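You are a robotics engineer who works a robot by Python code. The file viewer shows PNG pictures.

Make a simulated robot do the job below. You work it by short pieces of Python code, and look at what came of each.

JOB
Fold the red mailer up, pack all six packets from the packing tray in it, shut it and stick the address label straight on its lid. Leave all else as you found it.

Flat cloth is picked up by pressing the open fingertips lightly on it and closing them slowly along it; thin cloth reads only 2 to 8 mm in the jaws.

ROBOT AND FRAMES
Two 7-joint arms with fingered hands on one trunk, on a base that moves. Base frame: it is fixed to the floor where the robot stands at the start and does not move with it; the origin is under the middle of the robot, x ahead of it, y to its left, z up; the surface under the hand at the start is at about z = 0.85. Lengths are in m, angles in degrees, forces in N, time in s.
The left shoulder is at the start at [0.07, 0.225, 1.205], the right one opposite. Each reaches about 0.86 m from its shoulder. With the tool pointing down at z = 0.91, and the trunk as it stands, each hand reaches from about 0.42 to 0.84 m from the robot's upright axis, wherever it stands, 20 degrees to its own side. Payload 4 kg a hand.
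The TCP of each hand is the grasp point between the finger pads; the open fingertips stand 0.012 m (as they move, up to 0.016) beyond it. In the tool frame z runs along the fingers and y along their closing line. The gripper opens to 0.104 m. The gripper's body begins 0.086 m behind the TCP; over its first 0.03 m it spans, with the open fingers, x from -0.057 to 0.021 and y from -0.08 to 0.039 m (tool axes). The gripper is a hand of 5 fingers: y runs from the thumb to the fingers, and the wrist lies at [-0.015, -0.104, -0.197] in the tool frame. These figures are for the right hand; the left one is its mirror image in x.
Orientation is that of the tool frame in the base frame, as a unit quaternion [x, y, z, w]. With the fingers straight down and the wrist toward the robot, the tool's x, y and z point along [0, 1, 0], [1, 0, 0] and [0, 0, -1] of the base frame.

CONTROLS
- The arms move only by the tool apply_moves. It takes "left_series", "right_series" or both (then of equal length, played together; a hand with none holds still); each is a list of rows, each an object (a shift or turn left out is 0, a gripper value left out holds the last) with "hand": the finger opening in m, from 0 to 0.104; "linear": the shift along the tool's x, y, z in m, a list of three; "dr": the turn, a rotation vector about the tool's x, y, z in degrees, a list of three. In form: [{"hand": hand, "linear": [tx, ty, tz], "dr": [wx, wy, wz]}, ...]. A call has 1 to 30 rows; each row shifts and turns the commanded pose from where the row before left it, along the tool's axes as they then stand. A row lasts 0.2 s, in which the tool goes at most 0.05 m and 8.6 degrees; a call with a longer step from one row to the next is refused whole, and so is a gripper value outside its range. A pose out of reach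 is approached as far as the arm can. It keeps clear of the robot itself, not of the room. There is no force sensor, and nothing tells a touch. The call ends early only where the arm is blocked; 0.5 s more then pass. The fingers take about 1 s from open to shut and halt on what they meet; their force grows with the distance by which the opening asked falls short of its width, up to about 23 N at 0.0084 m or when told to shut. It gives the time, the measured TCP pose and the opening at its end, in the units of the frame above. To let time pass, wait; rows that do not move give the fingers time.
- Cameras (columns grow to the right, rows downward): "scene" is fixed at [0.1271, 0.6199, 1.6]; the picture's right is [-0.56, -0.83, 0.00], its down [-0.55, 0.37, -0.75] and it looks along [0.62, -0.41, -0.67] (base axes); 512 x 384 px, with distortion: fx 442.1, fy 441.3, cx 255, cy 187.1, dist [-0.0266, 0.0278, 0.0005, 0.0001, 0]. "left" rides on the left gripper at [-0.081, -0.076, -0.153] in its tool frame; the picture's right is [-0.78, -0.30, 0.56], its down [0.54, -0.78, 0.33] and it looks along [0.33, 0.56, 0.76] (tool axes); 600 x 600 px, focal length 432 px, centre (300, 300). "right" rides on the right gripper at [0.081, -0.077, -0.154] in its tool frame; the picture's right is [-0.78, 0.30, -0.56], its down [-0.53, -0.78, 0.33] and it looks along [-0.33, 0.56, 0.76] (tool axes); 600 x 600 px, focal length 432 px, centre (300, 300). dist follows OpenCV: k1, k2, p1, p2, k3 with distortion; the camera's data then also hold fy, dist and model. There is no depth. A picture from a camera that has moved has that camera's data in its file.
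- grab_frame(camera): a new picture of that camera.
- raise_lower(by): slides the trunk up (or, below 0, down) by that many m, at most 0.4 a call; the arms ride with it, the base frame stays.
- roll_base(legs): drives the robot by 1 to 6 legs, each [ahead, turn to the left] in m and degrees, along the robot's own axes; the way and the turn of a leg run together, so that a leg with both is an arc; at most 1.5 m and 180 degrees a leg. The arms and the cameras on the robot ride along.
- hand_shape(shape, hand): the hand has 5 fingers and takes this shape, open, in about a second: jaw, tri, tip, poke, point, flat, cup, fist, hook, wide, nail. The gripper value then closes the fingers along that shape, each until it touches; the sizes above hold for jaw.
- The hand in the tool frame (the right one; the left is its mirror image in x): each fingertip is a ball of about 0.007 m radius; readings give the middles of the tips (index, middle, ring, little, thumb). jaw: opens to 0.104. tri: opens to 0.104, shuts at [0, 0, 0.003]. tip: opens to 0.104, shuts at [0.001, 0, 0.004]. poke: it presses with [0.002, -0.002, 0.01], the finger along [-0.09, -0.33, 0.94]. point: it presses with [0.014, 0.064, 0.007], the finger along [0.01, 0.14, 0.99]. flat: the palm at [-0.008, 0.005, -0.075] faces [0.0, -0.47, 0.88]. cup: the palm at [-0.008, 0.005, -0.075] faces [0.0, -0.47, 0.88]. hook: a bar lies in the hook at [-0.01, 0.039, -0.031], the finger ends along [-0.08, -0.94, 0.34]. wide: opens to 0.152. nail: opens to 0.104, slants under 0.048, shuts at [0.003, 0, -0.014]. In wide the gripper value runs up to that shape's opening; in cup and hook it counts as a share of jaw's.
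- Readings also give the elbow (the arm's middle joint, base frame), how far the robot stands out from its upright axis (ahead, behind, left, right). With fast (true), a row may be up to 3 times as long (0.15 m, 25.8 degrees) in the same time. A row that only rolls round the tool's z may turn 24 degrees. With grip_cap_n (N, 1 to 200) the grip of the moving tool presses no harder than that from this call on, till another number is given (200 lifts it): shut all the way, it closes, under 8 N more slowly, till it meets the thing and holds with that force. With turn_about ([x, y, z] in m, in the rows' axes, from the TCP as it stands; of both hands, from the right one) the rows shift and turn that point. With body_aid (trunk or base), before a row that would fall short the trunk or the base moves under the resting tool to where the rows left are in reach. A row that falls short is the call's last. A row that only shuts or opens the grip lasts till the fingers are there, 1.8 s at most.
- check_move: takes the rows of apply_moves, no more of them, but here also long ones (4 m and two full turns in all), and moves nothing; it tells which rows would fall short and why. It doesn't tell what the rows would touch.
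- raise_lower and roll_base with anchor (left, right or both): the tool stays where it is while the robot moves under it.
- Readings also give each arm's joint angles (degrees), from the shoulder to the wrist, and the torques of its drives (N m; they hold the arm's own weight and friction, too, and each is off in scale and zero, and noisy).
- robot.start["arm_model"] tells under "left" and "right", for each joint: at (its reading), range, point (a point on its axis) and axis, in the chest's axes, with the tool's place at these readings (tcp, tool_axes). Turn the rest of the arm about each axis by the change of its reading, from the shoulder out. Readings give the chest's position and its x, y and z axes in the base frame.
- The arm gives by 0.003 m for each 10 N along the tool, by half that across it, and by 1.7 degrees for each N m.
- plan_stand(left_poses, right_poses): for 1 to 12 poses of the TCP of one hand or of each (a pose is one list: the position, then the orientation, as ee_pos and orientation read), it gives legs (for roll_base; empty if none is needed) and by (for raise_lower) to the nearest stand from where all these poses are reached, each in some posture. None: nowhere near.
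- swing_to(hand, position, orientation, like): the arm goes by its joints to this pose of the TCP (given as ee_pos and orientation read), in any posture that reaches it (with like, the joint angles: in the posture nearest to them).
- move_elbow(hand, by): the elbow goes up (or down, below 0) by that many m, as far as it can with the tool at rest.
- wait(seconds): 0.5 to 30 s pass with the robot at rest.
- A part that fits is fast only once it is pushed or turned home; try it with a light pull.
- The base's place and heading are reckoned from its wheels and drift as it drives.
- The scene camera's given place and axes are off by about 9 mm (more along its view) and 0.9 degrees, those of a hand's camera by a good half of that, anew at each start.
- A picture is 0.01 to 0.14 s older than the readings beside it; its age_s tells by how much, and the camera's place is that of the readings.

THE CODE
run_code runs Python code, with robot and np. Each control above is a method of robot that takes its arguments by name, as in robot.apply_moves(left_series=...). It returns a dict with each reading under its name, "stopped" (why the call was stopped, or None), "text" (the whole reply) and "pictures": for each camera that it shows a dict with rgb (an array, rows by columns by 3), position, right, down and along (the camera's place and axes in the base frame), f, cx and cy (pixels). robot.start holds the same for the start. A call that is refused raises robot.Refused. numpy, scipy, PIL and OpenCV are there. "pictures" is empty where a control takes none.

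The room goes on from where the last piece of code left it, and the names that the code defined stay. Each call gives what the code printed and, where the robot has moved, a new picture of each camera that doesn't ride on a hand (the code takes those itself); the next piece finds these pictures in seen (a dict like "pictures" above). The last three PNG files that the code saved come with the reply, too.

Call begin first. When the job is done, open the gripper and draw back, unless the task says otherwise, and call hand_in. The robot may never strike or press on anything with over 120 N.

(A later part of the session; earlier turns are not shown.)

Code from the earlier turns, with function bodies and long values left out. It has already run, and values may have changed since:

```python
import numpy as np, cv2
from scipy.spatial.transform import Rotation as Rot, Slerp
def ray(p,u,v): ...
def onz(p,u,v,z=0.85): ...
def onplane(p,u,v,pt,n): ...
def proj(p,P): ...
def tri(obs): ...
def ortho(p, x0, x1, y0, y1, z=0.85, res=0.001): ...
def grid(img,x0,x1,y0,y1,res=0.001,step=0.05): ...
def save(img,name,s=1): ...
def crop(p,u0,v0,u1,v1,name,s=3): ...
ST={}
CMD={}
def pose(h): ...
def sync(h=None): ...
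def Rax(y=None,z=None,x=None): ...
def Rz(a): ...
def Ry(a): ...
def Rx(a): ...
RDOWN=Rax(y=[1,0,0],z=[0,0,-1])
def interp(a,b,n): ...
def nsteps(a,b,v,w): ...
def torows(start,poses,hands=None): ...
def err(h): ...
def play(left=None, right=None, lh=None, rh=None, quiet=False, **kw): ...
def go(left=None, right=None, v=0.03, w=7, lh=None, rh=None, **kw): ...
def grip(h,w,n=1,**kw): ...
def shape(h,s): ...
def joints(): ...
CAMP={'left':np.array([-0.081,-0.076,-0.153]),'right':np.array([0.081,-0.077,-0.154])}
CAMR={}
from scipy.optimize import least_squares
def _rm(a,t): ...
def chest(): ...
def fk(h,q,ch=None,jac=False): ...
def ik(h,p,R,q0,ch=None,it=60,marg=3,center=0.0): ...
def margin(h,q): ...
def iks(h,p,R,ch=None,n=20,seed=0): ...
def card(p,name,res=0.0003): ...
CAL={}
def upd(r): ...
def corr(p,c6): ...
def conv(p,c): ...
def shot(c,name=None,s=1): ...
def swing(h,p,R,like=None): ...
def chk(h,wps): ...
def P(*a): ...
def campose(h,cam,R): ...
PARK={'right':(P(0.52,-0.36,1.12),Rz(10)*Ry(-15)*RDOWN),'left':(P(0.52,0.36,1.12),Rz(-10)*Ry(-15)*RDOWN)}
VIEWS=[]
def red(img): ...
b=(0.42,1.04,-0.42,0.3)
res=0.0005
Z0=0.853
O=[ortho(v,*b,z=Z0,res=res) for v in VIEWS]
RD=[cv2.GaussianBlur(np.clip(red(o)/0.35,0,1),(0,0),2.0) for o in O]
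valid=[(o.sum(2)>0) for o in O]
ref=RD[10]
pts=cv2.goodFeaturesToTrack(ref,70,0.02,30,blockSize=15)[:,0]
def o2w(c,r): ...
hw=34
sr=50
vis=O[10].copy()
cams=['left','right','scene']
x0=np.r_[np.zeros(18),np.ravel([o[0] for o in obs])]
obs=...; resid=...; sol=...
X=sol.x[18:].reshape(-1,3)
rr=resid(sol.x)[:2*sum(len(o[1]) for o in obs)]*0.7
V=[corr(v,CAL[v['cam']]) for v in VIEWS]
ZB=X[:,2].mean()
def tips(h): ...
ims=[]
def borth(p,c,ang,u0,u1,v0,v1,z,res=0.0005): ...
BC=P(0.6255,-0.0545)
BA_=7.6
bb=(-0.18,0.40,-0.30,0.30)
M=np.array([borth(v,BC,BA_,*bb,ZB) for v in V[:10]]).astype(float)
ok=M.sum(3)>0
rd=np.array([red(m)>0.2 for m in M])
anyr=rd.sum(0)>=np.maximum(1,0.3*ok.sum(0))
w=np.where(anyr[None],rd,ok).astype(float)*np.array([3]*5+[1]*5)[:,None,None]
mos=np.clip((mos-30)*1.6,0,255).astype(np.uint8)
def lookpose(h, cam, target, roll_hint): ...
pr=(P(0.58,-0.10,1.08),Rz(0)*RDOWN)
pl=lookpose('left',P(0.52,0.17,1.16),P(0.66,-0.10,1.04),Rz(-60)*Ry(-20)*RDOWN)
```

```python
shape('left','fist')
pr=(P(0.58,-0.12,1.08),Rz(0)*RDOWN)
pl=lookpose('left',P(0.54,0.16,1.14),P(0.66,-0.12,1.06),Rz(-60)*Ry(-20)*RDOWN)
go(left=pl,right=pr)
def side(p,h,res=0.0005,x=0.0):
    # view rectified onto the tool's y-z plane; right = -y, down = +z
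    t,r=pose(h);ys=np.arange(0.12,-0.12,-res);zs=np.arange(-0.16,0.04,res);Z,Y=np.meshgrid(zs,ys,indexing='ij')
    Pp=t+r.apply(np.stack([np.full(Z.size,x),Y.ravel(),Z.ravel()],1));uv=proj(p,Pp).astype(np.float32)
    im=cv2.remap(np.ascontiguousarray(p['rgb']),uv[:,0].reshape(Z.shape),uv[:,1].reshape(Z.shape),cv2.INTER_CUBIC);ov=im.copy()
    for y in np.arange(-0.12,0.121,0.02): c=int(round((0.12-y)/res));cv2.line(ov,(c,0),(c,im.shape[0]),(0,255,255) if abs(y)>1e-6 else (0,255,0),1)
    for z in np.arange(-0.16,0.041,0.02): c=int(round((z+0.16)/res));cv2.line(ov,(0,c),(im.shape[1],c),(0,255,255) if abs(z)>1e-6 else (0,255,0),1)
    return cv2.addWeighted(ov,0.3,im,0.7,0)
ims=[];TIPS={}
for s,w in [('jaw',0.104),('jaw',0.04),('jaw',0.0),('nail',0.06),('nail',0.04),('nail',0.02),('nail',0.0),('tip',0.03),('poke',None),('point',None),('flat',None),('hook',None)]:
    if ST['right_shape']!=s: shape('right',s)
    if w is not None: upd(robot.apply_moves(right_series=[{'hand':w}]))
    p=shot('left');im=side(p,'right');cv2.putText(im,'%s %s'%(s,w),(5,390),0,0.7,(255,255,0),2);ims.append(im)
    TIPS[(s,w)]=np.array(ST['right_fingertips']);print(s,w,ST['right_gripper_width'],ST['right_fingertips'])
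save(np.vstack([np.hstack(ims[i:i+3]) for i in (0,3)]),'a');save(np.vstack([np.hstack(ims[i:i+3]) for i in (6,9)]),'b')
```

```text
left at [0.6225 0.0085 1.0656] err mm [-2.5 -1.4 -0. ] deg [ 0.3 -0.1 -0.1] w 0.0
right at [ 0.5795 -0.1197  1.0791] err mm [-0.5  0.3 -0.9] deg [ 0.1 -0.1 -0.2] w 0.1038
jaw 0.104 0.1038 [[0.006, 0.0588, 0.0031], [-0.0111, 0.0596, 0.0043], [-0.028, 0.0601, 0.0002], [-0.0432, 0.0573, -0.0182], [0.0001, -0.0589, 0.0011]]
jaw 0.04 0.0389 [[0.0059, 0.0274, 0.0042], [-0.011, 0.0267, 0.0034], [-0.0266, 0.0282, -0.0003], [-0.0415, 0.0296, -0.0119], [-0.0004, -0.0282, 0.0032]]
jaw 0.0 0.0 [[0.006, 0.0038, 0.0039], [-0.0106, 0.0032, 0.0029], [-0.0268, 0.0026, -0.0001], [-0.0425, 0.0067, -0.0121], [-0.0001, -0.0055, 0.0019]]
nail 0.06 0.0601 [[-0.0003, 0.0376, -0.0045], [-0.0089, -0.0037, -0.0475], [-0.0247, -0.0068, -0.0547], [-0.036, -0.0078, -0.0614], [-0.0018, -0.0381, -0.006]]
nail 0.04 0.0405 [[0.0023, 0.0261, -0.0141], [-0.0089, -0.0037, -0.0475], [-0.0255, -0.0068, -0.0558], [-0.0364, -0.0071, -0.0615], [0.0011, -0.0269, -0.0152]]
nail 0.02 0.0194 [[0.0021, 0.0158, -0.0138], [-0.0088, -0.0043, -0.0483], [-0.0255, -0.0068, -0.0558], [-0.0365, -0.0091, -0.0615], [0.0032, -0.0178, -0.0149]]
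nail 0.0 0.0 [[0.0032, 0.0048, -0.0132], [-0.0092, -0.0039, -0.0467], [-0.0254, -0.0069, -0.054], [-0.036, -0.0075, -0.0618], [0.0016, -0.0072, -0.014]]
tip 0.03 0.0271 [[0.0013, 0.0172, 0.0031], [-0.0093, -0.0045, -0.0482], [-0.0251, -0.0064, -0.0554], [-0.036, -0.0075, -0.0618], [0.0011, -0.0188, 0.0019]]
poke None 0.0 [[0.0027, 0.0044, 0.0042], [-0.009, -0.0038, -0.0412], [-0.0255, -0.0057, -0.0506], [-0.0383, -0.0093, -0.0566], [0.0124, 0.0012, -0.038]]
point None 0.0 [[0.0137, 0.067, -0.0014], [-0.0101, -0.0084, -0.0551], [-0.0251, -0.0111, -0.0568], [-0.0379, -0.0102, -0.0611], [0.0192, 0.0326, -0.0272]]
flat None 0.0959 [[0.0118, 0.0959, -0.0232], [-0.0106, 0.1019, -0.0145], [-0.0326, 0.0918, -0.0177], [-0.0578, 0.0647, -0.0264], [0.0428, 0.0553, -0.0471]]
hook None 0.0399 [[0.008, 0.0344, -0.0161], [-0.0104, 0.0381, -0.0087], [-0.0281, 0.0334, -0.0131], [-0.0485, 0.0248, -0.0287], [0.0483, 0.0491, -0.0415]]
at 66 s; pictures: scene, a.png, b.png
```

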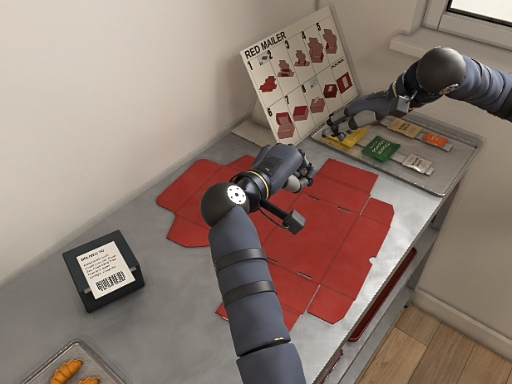

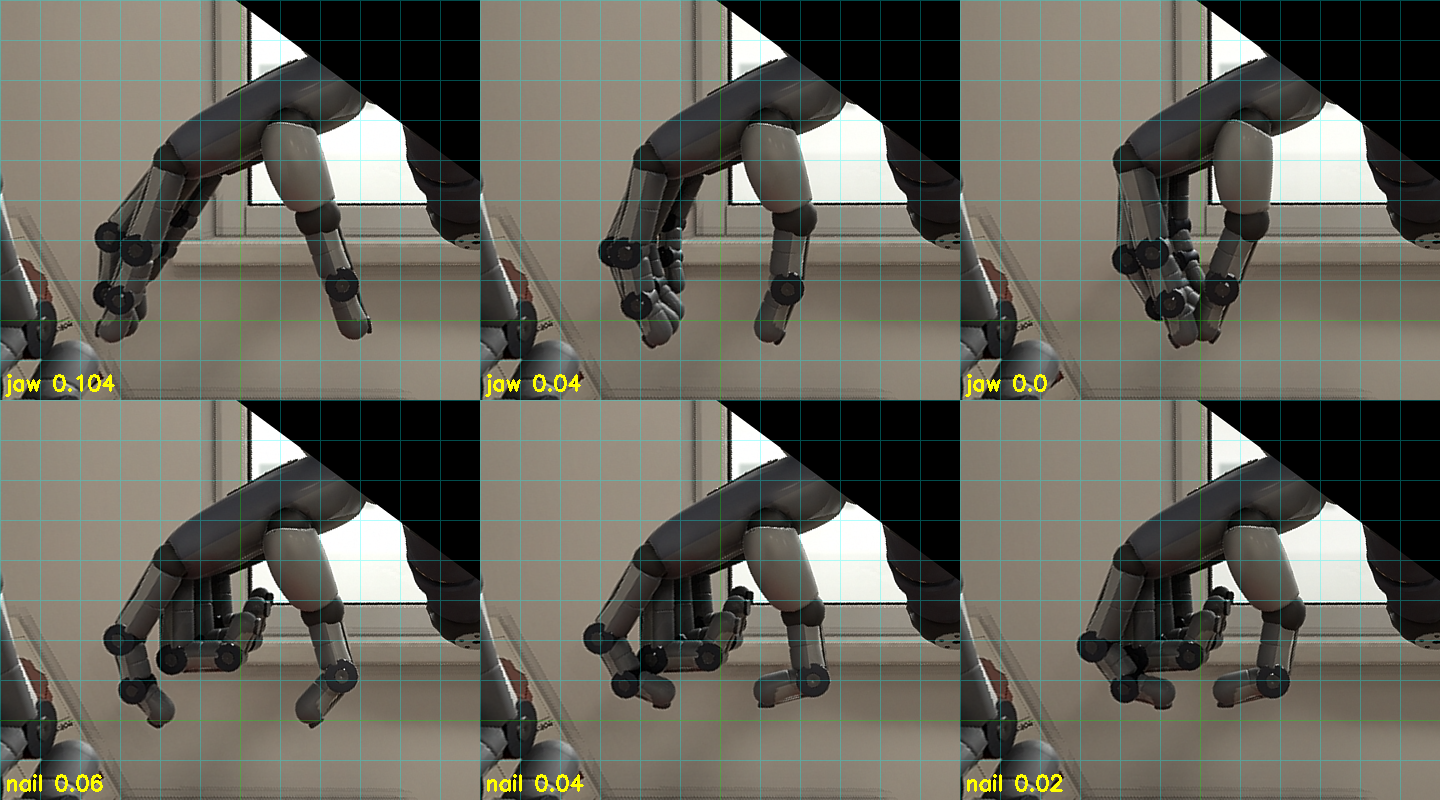

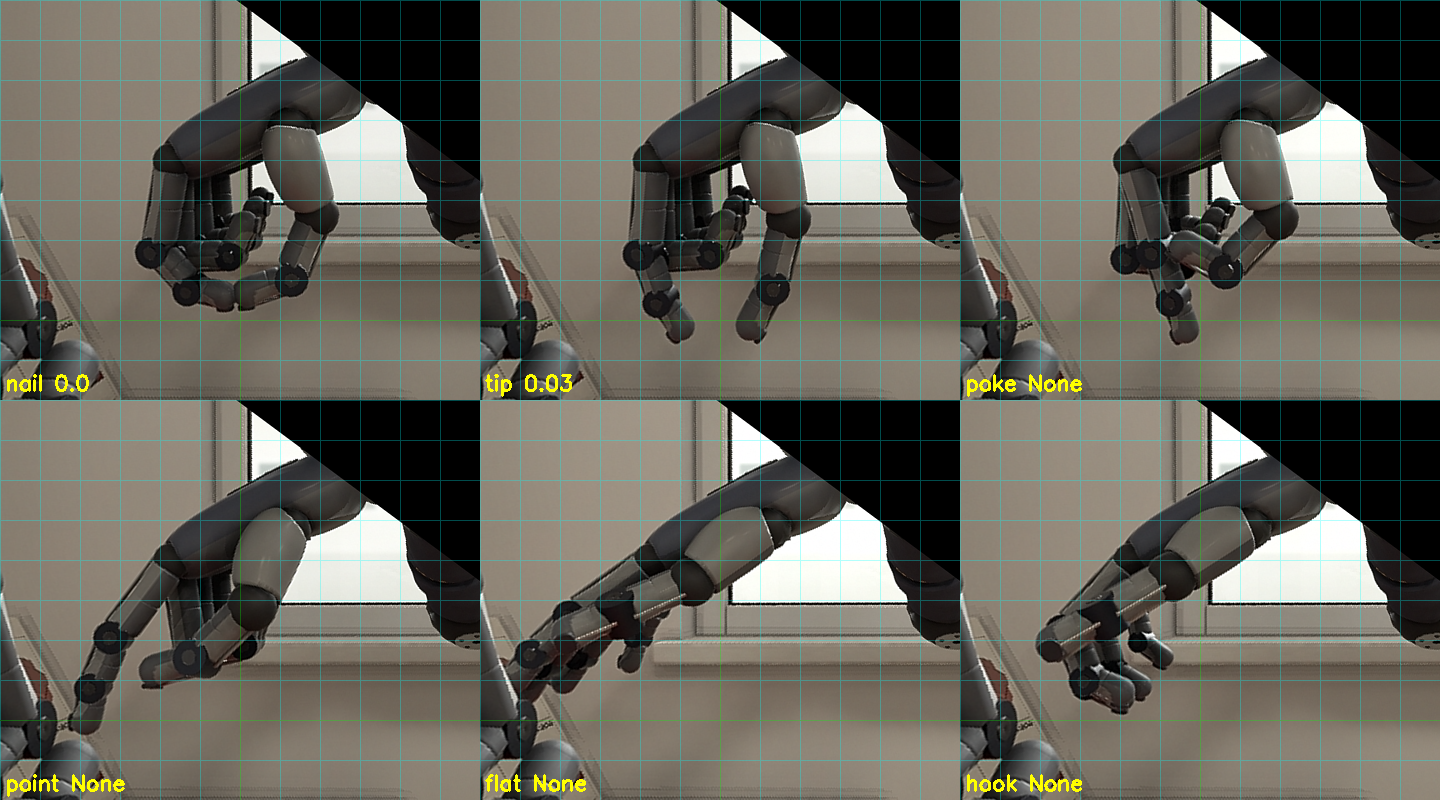

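```python
shape('right','jaw');go(left=PARK['left'])
BC=P(0.6255,-0.0545);BA_=6.8
def B(u,v,z): return np.r_[BC,0.0]+Rz(BA_).apply([u,v,0])+P(0,0,z)
Rr=Rz(BA_+60)*Ry(-1.5)*RDOWN
go(right=[(B(0,-0.03,0.95),Rr),(B(0,-0.03,0.875),Rr)])
def touch(h,z0,z1,step=0.001,lim=0.003):
    for z in np.arange(z0,z1-1e-9,-step):
        p,r=CMD[h];play(**{h:[(P(p[0],p[1],z),r)]},quiet=True)
        e=err(h)[0];t=tips(h)
        print('%.4f ez %.1f tipz'%(z,e[2]*1000),(t[:,2]*1000).round(1),'tq',ST[h+'_joint torques'][:4])
        if e[2]>lim: break
touch('right',0.874,0.858)
```

```text
left at [0.5187 0.3614 1.1194] err mm [-1.3  1.4 -0.6] deg [ 0.2  0.1 -0.1] w 0.0
right at [ 0.631  -0.0845  0.8753] err mm [ 1.9 -0.2  0.3] deg [-0.1 -0.2 -0.1] w 0.101
0.8740 ez 0.0 tipz [871.5 871.6 875.9 893.5 870.7] tq [18.69, 0.95, 6.82, 2.22]
0.8730 ez 1.0 tipz [871.5 871.6 875.9 893.5 870.7] tq [18.87, 0.92, 6.61, 2.35]
0.8720 ez 0.1 tipz [869.6 869.7 874.  891.6 868.8] tq [18.74, 0.73, 6.47, 1.87]
0.8710 ez 0.7 tipz [869.2 869.3 873.6 891.2 868.4] tq [18.81, 0.95, 6.78, 1.9]
0.8700 ez -1.2 tipz [866.3 866.4 870.7 888.3 865.5] tq [19.33, 0.88, 6.56, 2.32]
0.8690 ez -0.3 tipz [866.2 866.3 870.6 888.2 865.4] tq [18.71, 1.12, 6.42, 1.73]
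0.8680 ez 0.6 tipz [866.1 866.2 870.5 888.1 865.3] tq [19.03, 0.62, 6.18, 2.13]
0.8670 ez 0.4 tipz [864.9 865.  869.3 886.9 864.1] tq [18.67, 0.81, 6.55, 1.86]
0.8660 ez 0.0 tipz [863.5 863.6 867.9 885.5 862.7] tq [18.45, 1.24, 6.14, 1.88]
0.8650 ez 0.0 tipz [862.5 862.6 866.9 884.5 861.7] tq [19.04, 0.9, 5.86, 2.09]
0.8640 ez 0.9 tipz [862.4 862.5 866.8 884.4 861.6] tq [18.91, 0.93, 6.23, 2.45]
0.8630 ez 0.1 tipz [860.6 860.7 865.  882.6 859.5] tq [18.79, 1.85, 6.6, 2.66]
0.8620 ez 0.6 tipz [860.1 860.2 864.6 882.2 859. ] tq [17.61, 0.91, 5.83, 1.63]
0.8610 ez 1.6 tipz [860.2 860.3 864.7 882.2 860.5] tq [16.69, 1.32, 5.23, 1.42]
0.8600 ez 2.5 tipz [860.3 860.4 864.8 882.3 860.2] tq [16.1, 1.71, 4.81, 1.49]
0.8590 ez 3.6 tipz [860.3 860.7 864.9 882.5 860.6] tq [15.72, 0.08, 3.3, 0.68]
at 81 s; pictures: scene
```

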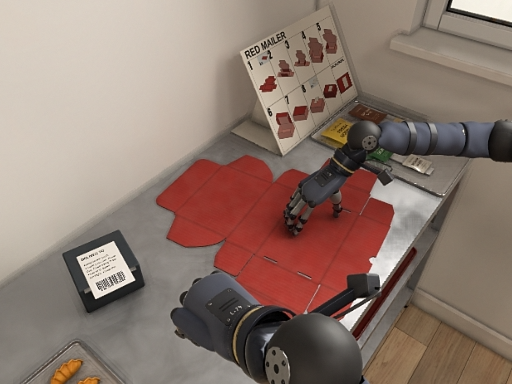

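```python
BC=P(0.570,0.0);BA_=0.0
Rr=Rz(BA_+60)*Ry(-1.5)*RDOWN
go(right=(B(0,-0.03,0.859),Rr),v=0.01,w=1.5)
sc=shot('scene')
b=(0.35,1.05,-0.42,0.45)
save(grid(ortho(sc,*b,z=0.8525),*b),'a')
```

```text
right at [ 0.5744 -0.0308  0.8627] err mm [ 4.4 -0.8  3.7] deg [-0.5 -0.5 -0. ] w 0.092
at 85 s; pictures: scene, a.png
```

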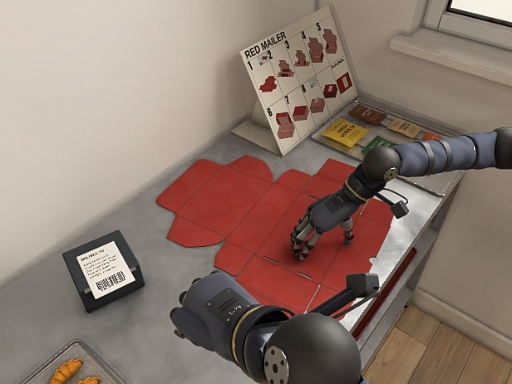

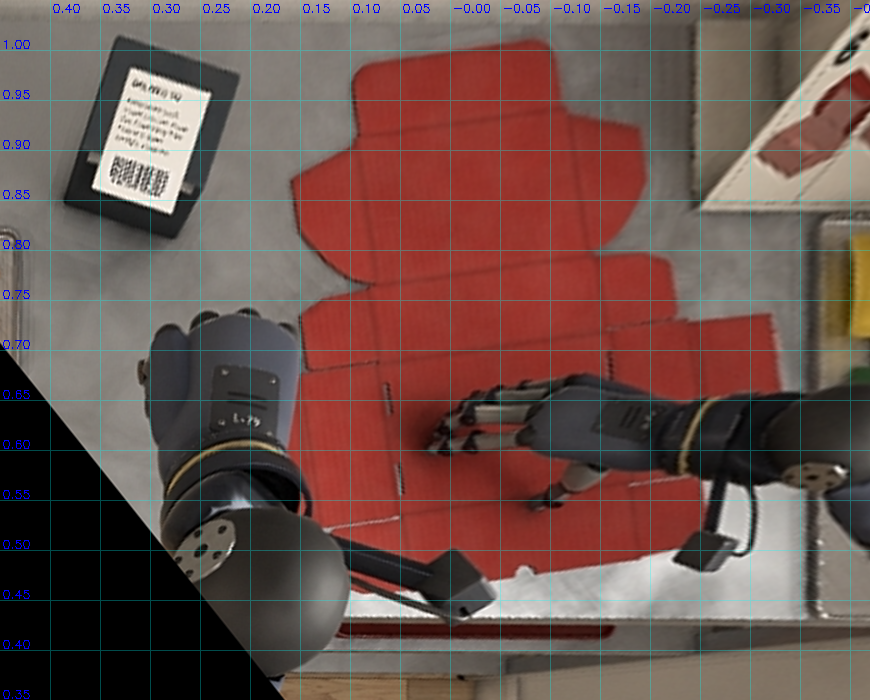

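```python
print(ST['right_joint torques'],ST['right_fingertips'])
p,r=CMD['right'];go(right=(p+P(0,0,0.03),r));print(ST['right_joint torques'])
go(right=PARK['right'])
sc=shot('scene')
a=red(sc['rgb']);b0=red(robot.start['pictures']['scene']['rgb'])
d=np.clip(128+(a-b0)*600,0,255).astype(np.uint8)
save(d[130:360,140:420],'a',3)
```

```text
[13.33, -0.33, 2.46, 2.03, 0.58, 0.21, 0.1] [[0.0056, 0.0577, 0.004], [-0.0113, 0.0578, 0.0044], [-0.0276, 0.0598, -0.0003], [-0.0429, 0.0563, -0.0179], [0.001, -0.0571, 0.0003]]
right at [ 0.5719 -0.0297  0.8887] err mm [ 1.9  0.3 -0.3] deg [ 0.1 -0.  -0.1] w 0.0958
[17.36, 0.49, 6.53, 1.96, 0.11, 0.93, -0.14]
right at [ 0.5189 -0.3609  1.1213] err mm [-1.1 -0.9  1.3] deg [ 0.1  0.2 -0.2] w 0.0968
at 92 s; pictures: scene, a.png
```

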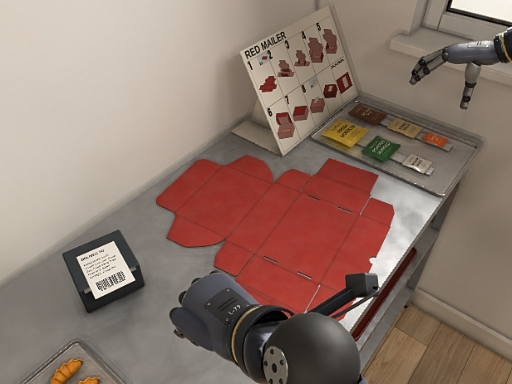

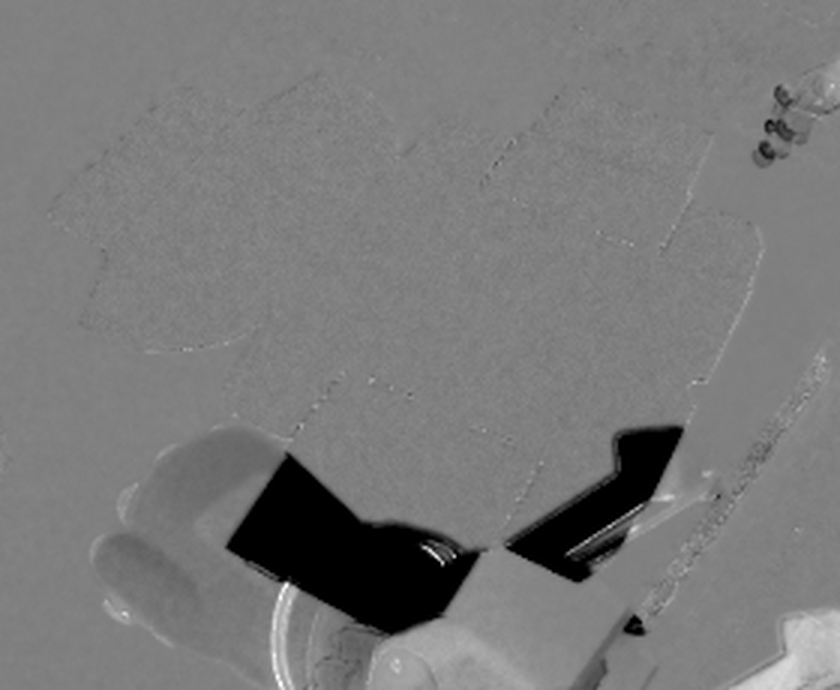

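```python
BC=P(0.6253,-0.0545);BA_=6.8;ZT=0.8505;ZC=0.8525
def at(tp,wp,R): return (np.array(wp,float)-R.apply(np.array(tp,float)),R)
def RB(yaw,pitch=0,roll=0): return Rz(BA_+yaw)*Ry(-pitch)*Rx(roll)*RDOWN
shape('left','jaw');shape('right','nail');grip('left',0.06);grip('right',0.045)
print(ST['left_fingertips'],ST['right_fingertips'])
HL=RB(-80,1)
hold=(B(0.0,0.055,0.8615),HL)
TH=np.array(ST['right_fingertips'][4])
RN=RB(15,4)
pre=at(TH,B(-0.1535-0.016,-0.06,0.875),RN)
print(chk('left',[(B(0,0.055,0.95),HL),hold]));print(chk('right',[(pre[0]+P(0,0,0.08),RN),pre]))
go(left=[(B(0,0.055,0.95),HL),(B(0,0.055,0.875),HL)],right=[(pre[0]+P(0,0,0.08),RN),pre])
joints()
pl=shot('left','a',2);pr=shot('right','b',1.5)
```

```text
left width 0.0583 None
right width 0.045 None
[[-0.0062, 0.0369, 0.0042], [0.0114, 0.0372, 0.0038], [0.0271, 0.0382, 0.0002], [0.043, 0.0395, -0.012], [-0.0004, -0.0375, 0.0026]] [[0.001, 0.0284, -0.0144], [-0.0087, -0.004, -0.0471], [-0.0251, -0.007, -0.055], [-0.0367, -0.0076, -0.0619], [0.0012, -0.0298, -0.0146]]
every row is in reach
every row is in reach
left at [0.618  0.0008 0.8733] err mm [-0.8  0.6 -1.7] deg [ 0.2 -0.  -0. ] w 0.0597
right at [ 0.4937 -0.1241  0.8626] err mm [ 0.6 -0.2  0.1] deg [ 0.1 -0.1 -0.3] w 0.0451
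L [59.6, 22.5, -67.0, 80.5, 76.5, -59.8, -26.1] elb [0.3911 0.3371 1.0572]
R [36.0, 49.7, -62.5, 128.8, 23.1, -69.1, 51.5] elb [ 0.263  -0.4631  1.0284]
at 102 s; pictures: scene, a.png, b.png
```

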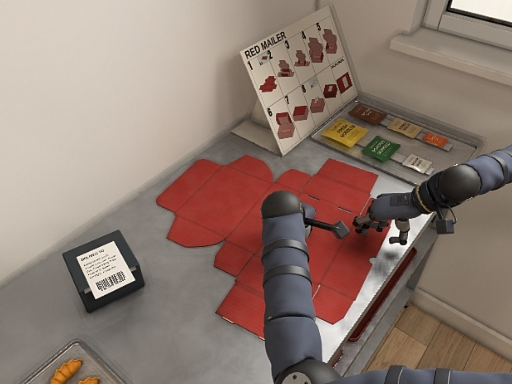

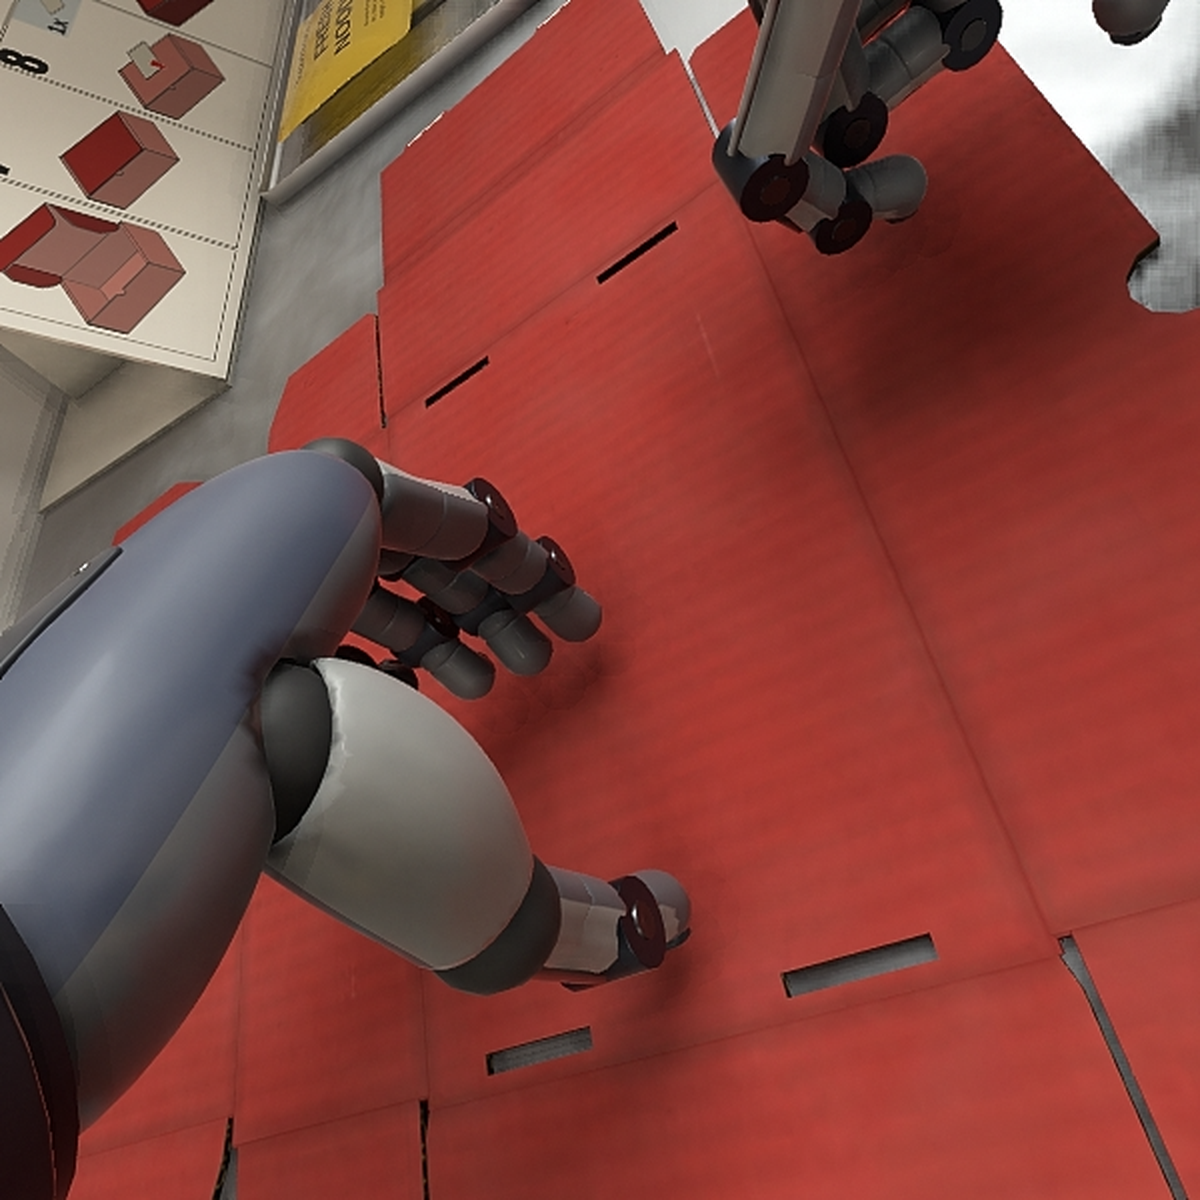

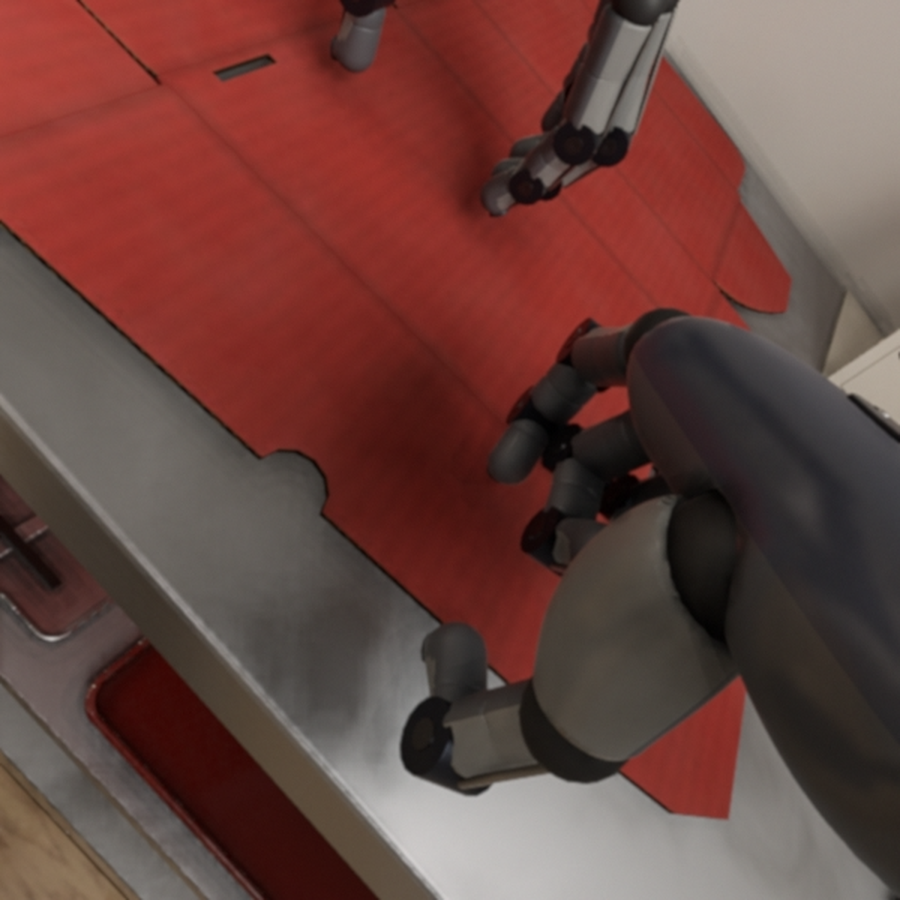

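```python
touch('left',0.865,0.859,lim=0.002)
p,r=CMD['right'];print(p)
touch('right',0.851,0.842,lim=0.0015)
pl=shot('left');pr=shot('right')
crop(pl,400,0,600,200,'a',4);crop(pr,200,330,400,550,'b',4)
```

```text
0.8650 ez 0.3 tipz [861.7 862.1 865.7 878.  862.1] tq [13.28, -0.44, 5.94, 1.92]
0.8640 ez 1.1 tipz [861.4 861.9 865.5 877.8 862. ] tq [11.93, -0.15, 5.27, 1.62]
0.8630 ez 1.8 tipz [861.1 861.5 865.2 877.4 861. ] tq [11.46, 0.26, 4.43, 1.55]
0.8620 ez 2.8 tipz [860.9 861.3 864.9 877.1 861. ] tq [11.21, 0.48, 4.77, 1.49]
[ 0.4931 -0.1238  0.8625]
0.8510 ez -0.4 tipz [866.6 897.3 904.9 911.8 863. ] tq [12.86, 3.56, 5.0, 3.25]
0.8500 ez 0.2 tipz [866.2 896.9 904.5 911.4 862.6] tq [11.66, 3.95, 4.83, 2.72]
0.8490 ez 0.1 tipz [865.1 895.8 903.4 910.3 861.5] tq [12.85, 4.32, 5.3, 3.41]
0.8480 ez 0.6 tipz [864.6 895.3 902.9 909.8 861. ] tq [11.92, 3.93, 5.35, 3.41]
0.8470 ez -0.3 tipz [862.7 893.4 901.  907.9 859.1] tq [12.25, 3.59, 5.23, 2.31]
0.8460 ez 0.7 tipz [862.7 893.4 901.  907.9 859.1] tq [12.53, 3.81, 5.19, 2.97]
0.8450 ez 0.0 tipz [861.  891.7 899.3 906.2 857.4] tq [12.0, 3.94, 4.54, 3.1]
0.8440 ez 0.9 tipz [860.9 891.6 899.2 906.1 857.3] tq [10.45, 4.56, 4.58, 1.63]
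0.8430 ez 1.7 tipz [860.6 891.4 899.1 905.9 857.2] tq [10.6, 3.74, 3.51, 1.49]
at 110 s; pictures: scene, a.png, b.png
```

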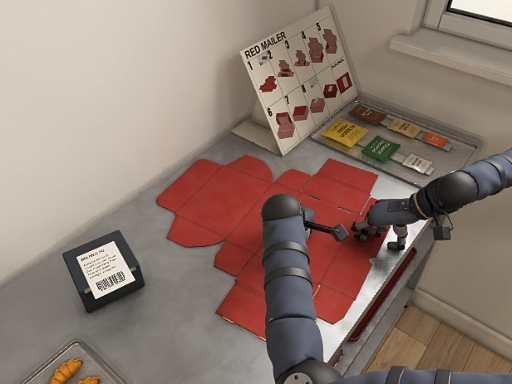

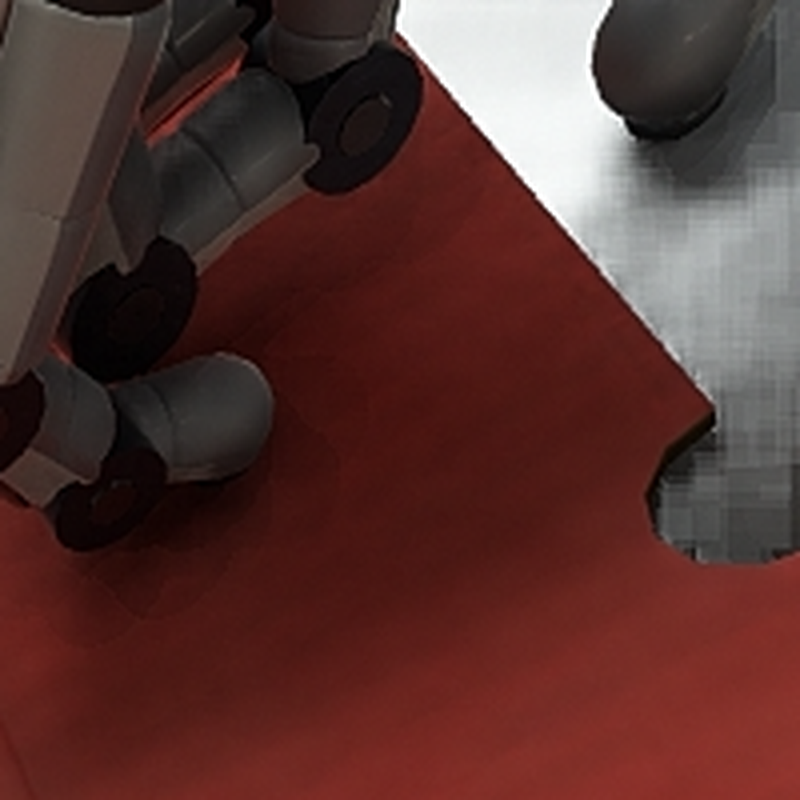

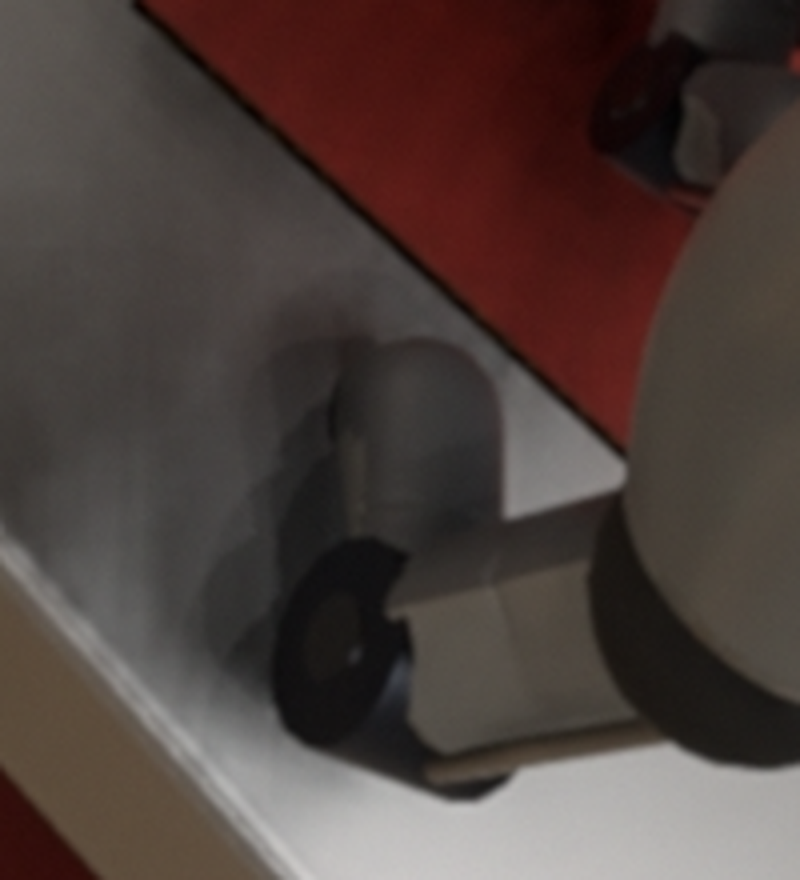

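```python
RN=RB(10,8)
go(right=at(TH,B(-0.1535-0.016,-0.06,0.8605),RN),v=0.005,w=2)
z=CMD['right'][0][2]
touch('right',z-0.001,z-0.008,lim=0.0012)
def toB(p): return Rz(-BA_).apply(np.array(p)-np.r_[BC,0.0])
ims=[]
for i in range(6):
    p,r=CMD['right'];play(right=[(p+Rz(BA_).apply([0.003,0,0]),r)],quiet=True)
    print(i,'err',(Rz(-BA_).apply(err('right')[0])*1000).round(1),'thumb',toB(tips('right')[4]),'tq',ST['right_joint torques'])
    pl=shot('left');ims.append(cv2.resize(pl['rgb'][0:130,470:600],None,fx=4,fy=4,interpolation=cv2.INTER_CUBIC))
save(np.vstack([np.hstack(ims[:3]),np.hstack(ims[3:])]),'a')
pr=shot('right');crop(pr,200,330,400,550,'b',4)
```

```text
right at [ 0.4964 -0.1255  0.8506] err mm [1.7 0.7 0.4] deg [ 0.1  0.3 -0.4] w 0.0458
0.8492 ez 0.2 tipz [867.2 895.5 902.9 909.6 859.4] tq [11.72, 3.72, 4.9, 2.85]
0.8482 ez -0.6 tipz [865.4 893.7 901.1 907.8 857.6] tq [11.6, 4.0, 4.73, 3.47]
0.8472 ez 0.0 tipz [865.  893.3 900.7 907.4 857.2] tq [11.29, 3.6, 4.03, 3.02]
0.8462 ez 0.8 tipz [864.9 893.1 900.4 907.1 858.1] tq [11.06, 4.0, 4.4, 1.4]
0.8452 ez 1.7 tipz [864.6 893.  900.4 907.2 858.2] tq [9.82, 3.17, 2.93, 1.72]
0 err [ 0.2 -0.2  3.3] thumb [-0.1665 -0.0603  0.8597] tq [10.65, 3.35, 3.38, 1.04, -0.52, 0.38, -0.15]
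1 err [ 0.8 -0.4  1.8] thumb [-0.1629 -0.06    0.8583] tq [10.67, 4.36, 3.89, 1.63, -0.67, 0.42, -0.18]
2 err [0.7 0.2 1.6] thumb [-0.1602 -0.0594  0.8578] tq [10.73, 4.29, 4.24, 0.94, -0.63, 0.29, -0.1]
3 err [-1.1  0.3  3. ] thumb [-0.1598 -0.0611  0.8593] tq [11.56, 3.42, 4.62, 1.44, -0.69, 0.52, -0.15]
4 err [-0.4  0.4  1.9] thumb [-0.1561 -0.0604  0.8574] tq [11.41, 3.42, 4.24, 1.13, -0.82, 0.59, -0.07]
5 err [-0.6 -1.3  2.4] thumb [-0.1529 -0.0612  0.8579] tq [11.87, 3.78, 4.83, 1.11, -0.72, 0.69, -0.24]
at 117 s; pictures: scene, a.png, b.png
```

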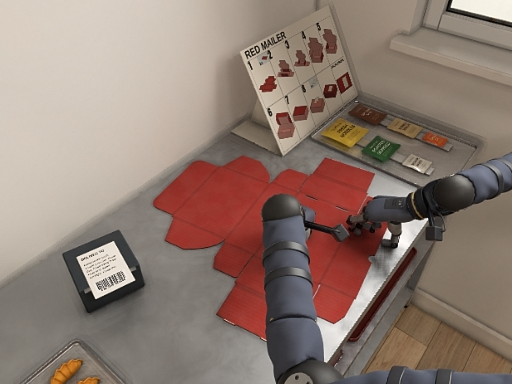

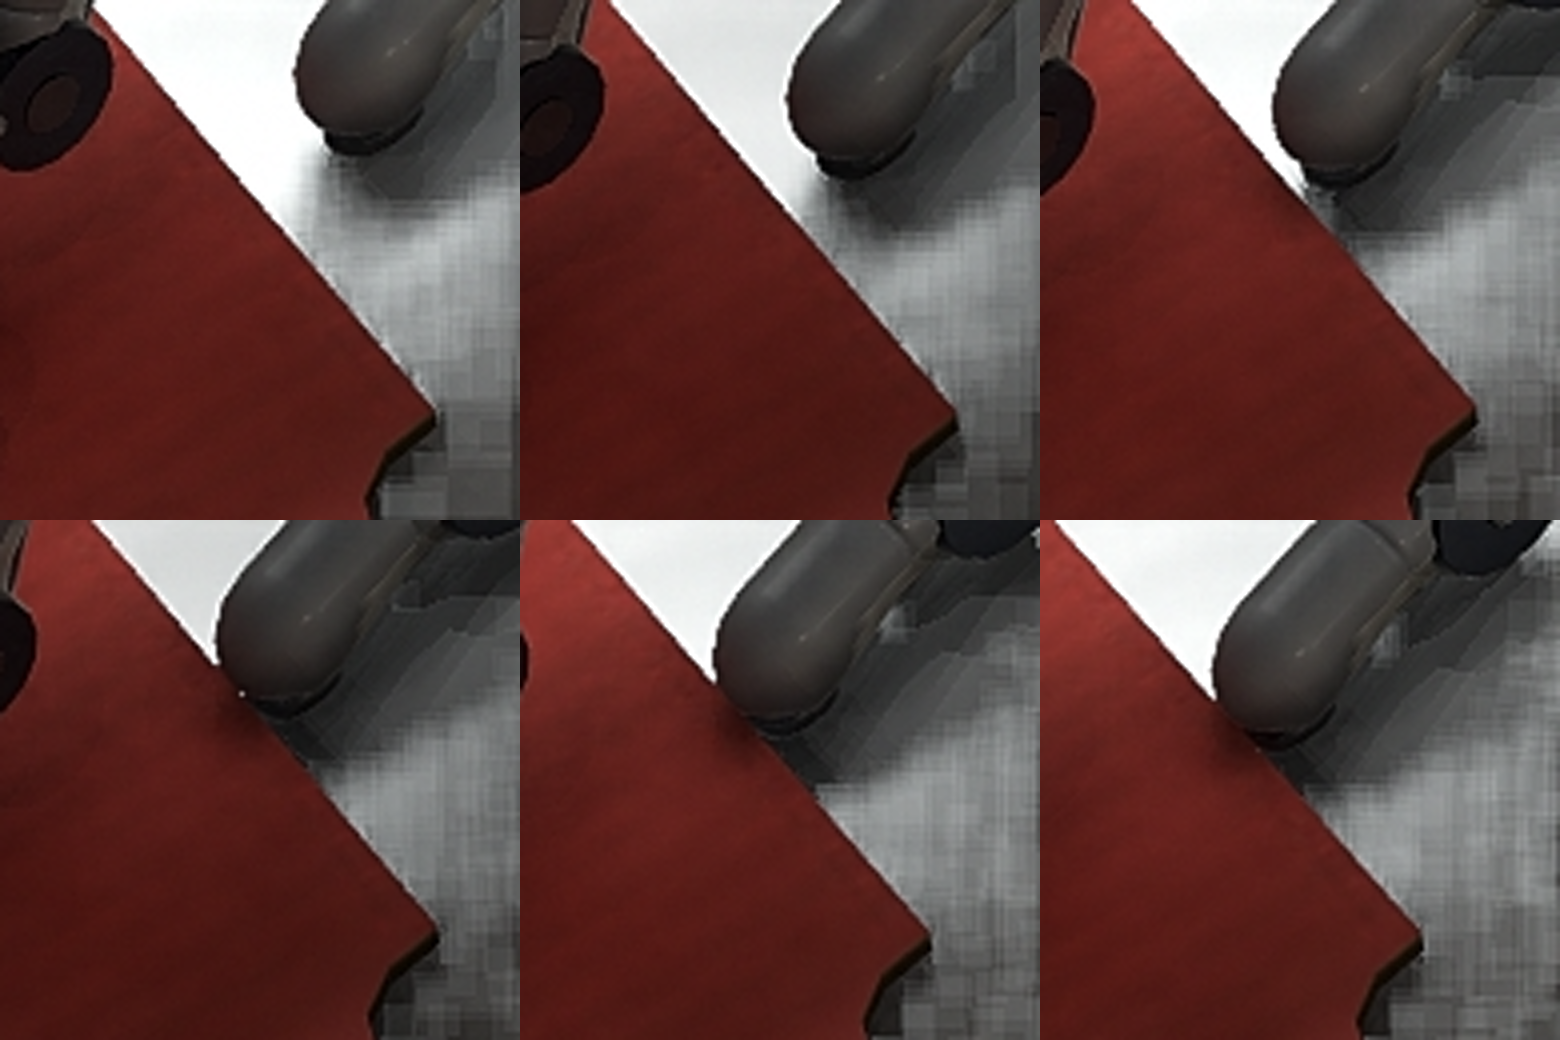

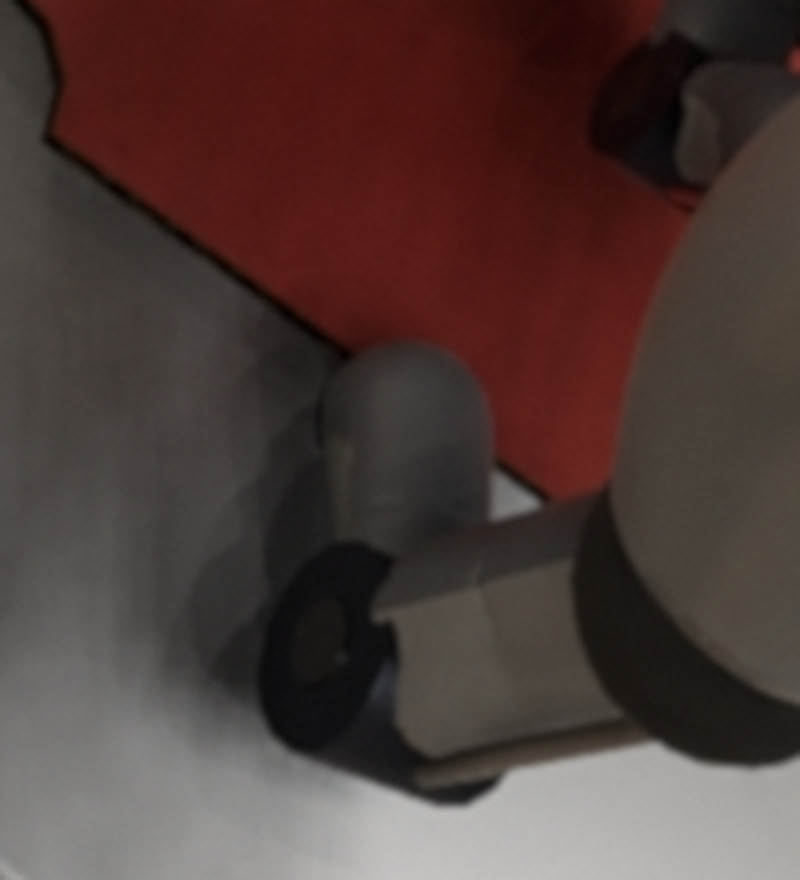

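```python
lib4 = r'''
def at(tp,wp,R): return (np.array(wp,float)-R.apply(np.array(tp,float)),R)
def tips(h):
    p,r=pose(h);return p+r.apply(np.array(ST[h+'_fingertips']))
def red(img):
    f=img.astype(np.float32);return (f[...,0]-0.5*(f[...,1]+f[...,2]))/(f.sum(2)+30)
ZT=0.8502;ZC=0.8522;ZM=0.8512
BOX=dict(x=0.627,y=-0.0543,a=6.8)
ANG={}
def B(u,v,z): return P(BOX['x'],BOX['y'],0)+Rz(BOX['a']).apply([u,v,0])+P(0,0,z)
def toB(p): return Rz(-BOX['a']).apply(np.array(p)-P(BOX['x'],BOX['y'],0))
def RB(yaw,pitch=0,roll=0): return Rz(BOX['a']+yaw)*Ry(-pitch)*Rx(roll)*RDOWN
HU=0.0763;HV=0.118
PAN={}
def _add(n,par,poly,hp,out): PAN[n]=(par,np.array(poly,float),None if hp is None else np.array(hp,float),None if out is None else np.array(out,float))
_add('base',None,[(-HU,-HV),(-HU,HV),(HU,HV),(HU,-HV)],None,None)
_add('F','base',[(-HU,-0.1152),(-0.1538,-0.1152),(-0.1538,-0.01),(-0.146,-0.007),(-0.1435,0),(-0.146,0.007),(-0.1538,0.01),(-0.1538,0.1152),(-HU,0.1152)],(-HU,0),(-1,0))
_add('K','base',[(HU,-0.1152),(0.1545,-0.1152),(0.1545,0.1152),(HU,0.1152)],(HU,0),(1,0))
_add('lid','K',[(0.1545,-0.1068),(0.3037,-0.1068),(0.3037,0.1068),(0.1545,0.1068)],(0.1545,0),(1,0))
_add('T','lid',[(0.3037,-0.1018),(0.356,-0.1018),(0.370,-0.096),(0.3755,-0.082),(0.3755,0.082),(0.370,0.096),(0.356,0.1018),(0.3037,0.1018)],(0.3037,0),(1,0))
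for s,n in ((1,'l'),(-1,'r')):
    m=lambda L:[(u,s*v) for u,v in L]
    _add('Fe'+n,'F',m([(-0.0788,0.1152),(-0.0788,0.183),(-0.082,0.187),(-0.1357,0.187),(-0.149,0.161),(-0.1517,0.1152)]),(0,s*0.1152),(0,s))
    _add('Ke'+n,'K',m([(0.0788,0.1152),(0.0788,0.183),(0.082,0.187),(0.1365,0.187),(0.150,0.161),(0.1525,0.1152)]),(0,s*0.1152),(0,s))
    _add('D'+n,'lid',m([(0.1555,0.1068),(0.160,0.123),(0.176,0.143),(0.198,0.162),(0.2215,0.175),(0.273,0.175),(0.296,0.1068)]),(0,s*0.1068),(0,s))
    _add('S'+n,'base',m([(-0.0775,HV),(-0.0775,0.197),(0.0775,0.197),(0.0775,HV)]),(0,s*HV),(0,s))
    _add('P'+n,'S'+n,m([(-0.0735,0.197),(-0.0735,0.2035),(0.0735,0.2035),(0.0735,0.197)]),(0,s*0.197),(0,s))
    _add('I'+n,'P'+n,m([(-0.0735,0.2035),(-0.0703,0.2785),(0.0703,0.2785),(0.0735,0.2035)]),(0,s*0.2035),(0,s))
def ptf(n,ang=None,box=None):
    ang=ANG if ang is None else ang;box=BOX if box is None else box
    par,poly,hp,out=PAN[n]
    if par is None:
        R=Rz(box['a']).as_matrix()@Rot.from_euler('xy',[box.get('rx',0),box.get('ry',0)],degrees=True).as_matrix()
        return R,P(box['x'],box['y'],ZM+box.get('dz',0))
    R,t=ptf(par,ang,box);Q=_rm(np.cross([out[0],out[1],0],[0,0,1]),np.radians(ang.get(n,0)));h=P(hp[0],hp[1],0)
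    return R@Q,t+R@(h-Q@h)
def pp(n,u,v,w=0,ang=None,box=None):
    R,t=ptf(n,ang,box);return R@P(u,v,w)+t
def poly3(n,ang=None,box=None):
    R,t=ptf(n,ang,box);po=PAN[n][1];return np.c_[po,np.zeros(len(po))]@R.T+t
def overlay(p,s=2,ang=None,box=None,names=None,tp=False):
    im=cv2.resize(p['rgb'],None,fx=s,fy=s,interpolation=cv2.INTER_CUBIC)
    for n in (names or PAN):
        X=poly3(n,ang,box)
        for a,b in zip(X,np.roll(X,-1,0)):
            S=a+(b-a)*np.linspace(0,1,8)[:,None];S=S[(S-p['position'])@p['along']>0.02]
            if len(S)>1:
                uv=(proj(p,S)+0.5)*s-0.5
                if np.abs(uv).max()<2e4: cv2.polylines(im,[np.round(uv*8).astype(np.int32)],False,(0,255,255),1,cv2.LINE_AA,3)
    return im
def sil(p,ang,box,s=2):
    h,w=p['rgb'].shape[:2];m=np.zeros((h*s,w*s),np.uint8)
    for n in PAN:
        X=poly3(n,ang,box);X=np.vstack([a+(b-a)*np.linspace(0,1,4,endpoint=False)[:,None] for a,b in zip(X,np.roll(X,-1,0))])
        X=X[(X-p['position'])@p['along']>0.03]
        if len(X)>2: cv2.fillPoly(m,[np.round(np.clip((proj(p,X)+0.5)*s-0.5,-2e4,2e4)*16).astype(np.int32)],255,cv2.LINE_AA,4)
    return cv2.resize(m,(w,h),interpolation=cv2.INTER_AREA).astype(np.float32)/255
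from scipy.optimize import minimize
def fitsil(ps,keys,wocc=0.3,apply=True,step=1.0):
    ps=[ps] if isinstance(ps,dict) else ps
    rs=[np.clip((red(p['rgb'])-0.08)/0.16,0,1)*(p['rgb'][...,1]<0.62*p['rgb'][...,0].astype(float)+60) for p in ps]
    sc_={k:(0.002 if k in('x','y','dz') else 1.0 if k in('a','rx','ry') else 4.0)*step for k in keys}
    def un(x):
        a=dict(ANG);b=dict(BOX)
        for k,v in zip(keys,x):
            d=b if k in('x','y','a','dz','rx','ry') else a;d[k]=d.get(k,0)+v*sc_[k]
        return a,b
    def f(x):
        a,b=un(x);c=0
        for p,r in zip(ps,rs):
            d=sil(p,a,b)-r;c+=np.sum(np.where(d>0,wocc*d*d,d*d))
        return c
    n=len(keys);o=minimize(f,np.zeros(n),method='Nelder-Mead',options=dict(initial_simplex=np.vstack([np.zeros(n),2*np.eye(n)]),xatol=0.03,fatol=0.5,maxfev=120*n))
    a,b=un(o.x)
    if apply: ANG.update(a);BOX.update(b)
    print('fit',{k:round(float({**a,**b}[k]),4) for k in keys},round(o.fun))
    return a,b
def up(h,d=0.05,**kw):
    p,r=CMD[h];return go(**{h:(p+P(0,0,d),r)},**kw)
'''
open('lib4.py','w').write(lib4); exec(lib4)
p,r=CMD['right'];go(right=[(p+P(-0.01,0,0.003),r),(p+P(-0.01,0,0.08),r)]);up('left',0.08)
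PARK={'right':(P(0.50,-0.36,1.10),Rz(10)*Ry(-15)*RDOWN),'left':(P(0.45,0.42,1.10),Rz(-10)*Ry(-15)*RDOWN)}
go(left=PARK['left'],right=PARK['right'])
sc=shot('scene');fitsil(sc,['x','y','a'])
save(overlay(sc,3)[300:1100,400:1400],'a')
```

```text
right at [ 0.5035 -0.1242  0.9249] err mm [ 1.  -0.1 -0.3] deg [-0.1 -0.2 -0.1] w 0.045
left at [ 0.6185 -0.0006  0.9406] err mm [-0.2 -0.7 -1.4] deg [ 0.2 -0.  -0. ] w 0.0609
left at [0.4503 0.4194 1.101 ] err mm [ 0.3 -0.6  1. ] deg [-0.   0.1 -0.1] w 0.0609
right at [ 0.4993 -0.361   1.0995] err mm [-0.7 -1.  -0.5] deg [ 0.4 -0.1 -0. ] w 0.045
fit {'x': 0.6311, 'y': -0.0523, 'a': 9.7972} 3934
at 123 s; pictures: scene, a.png
```

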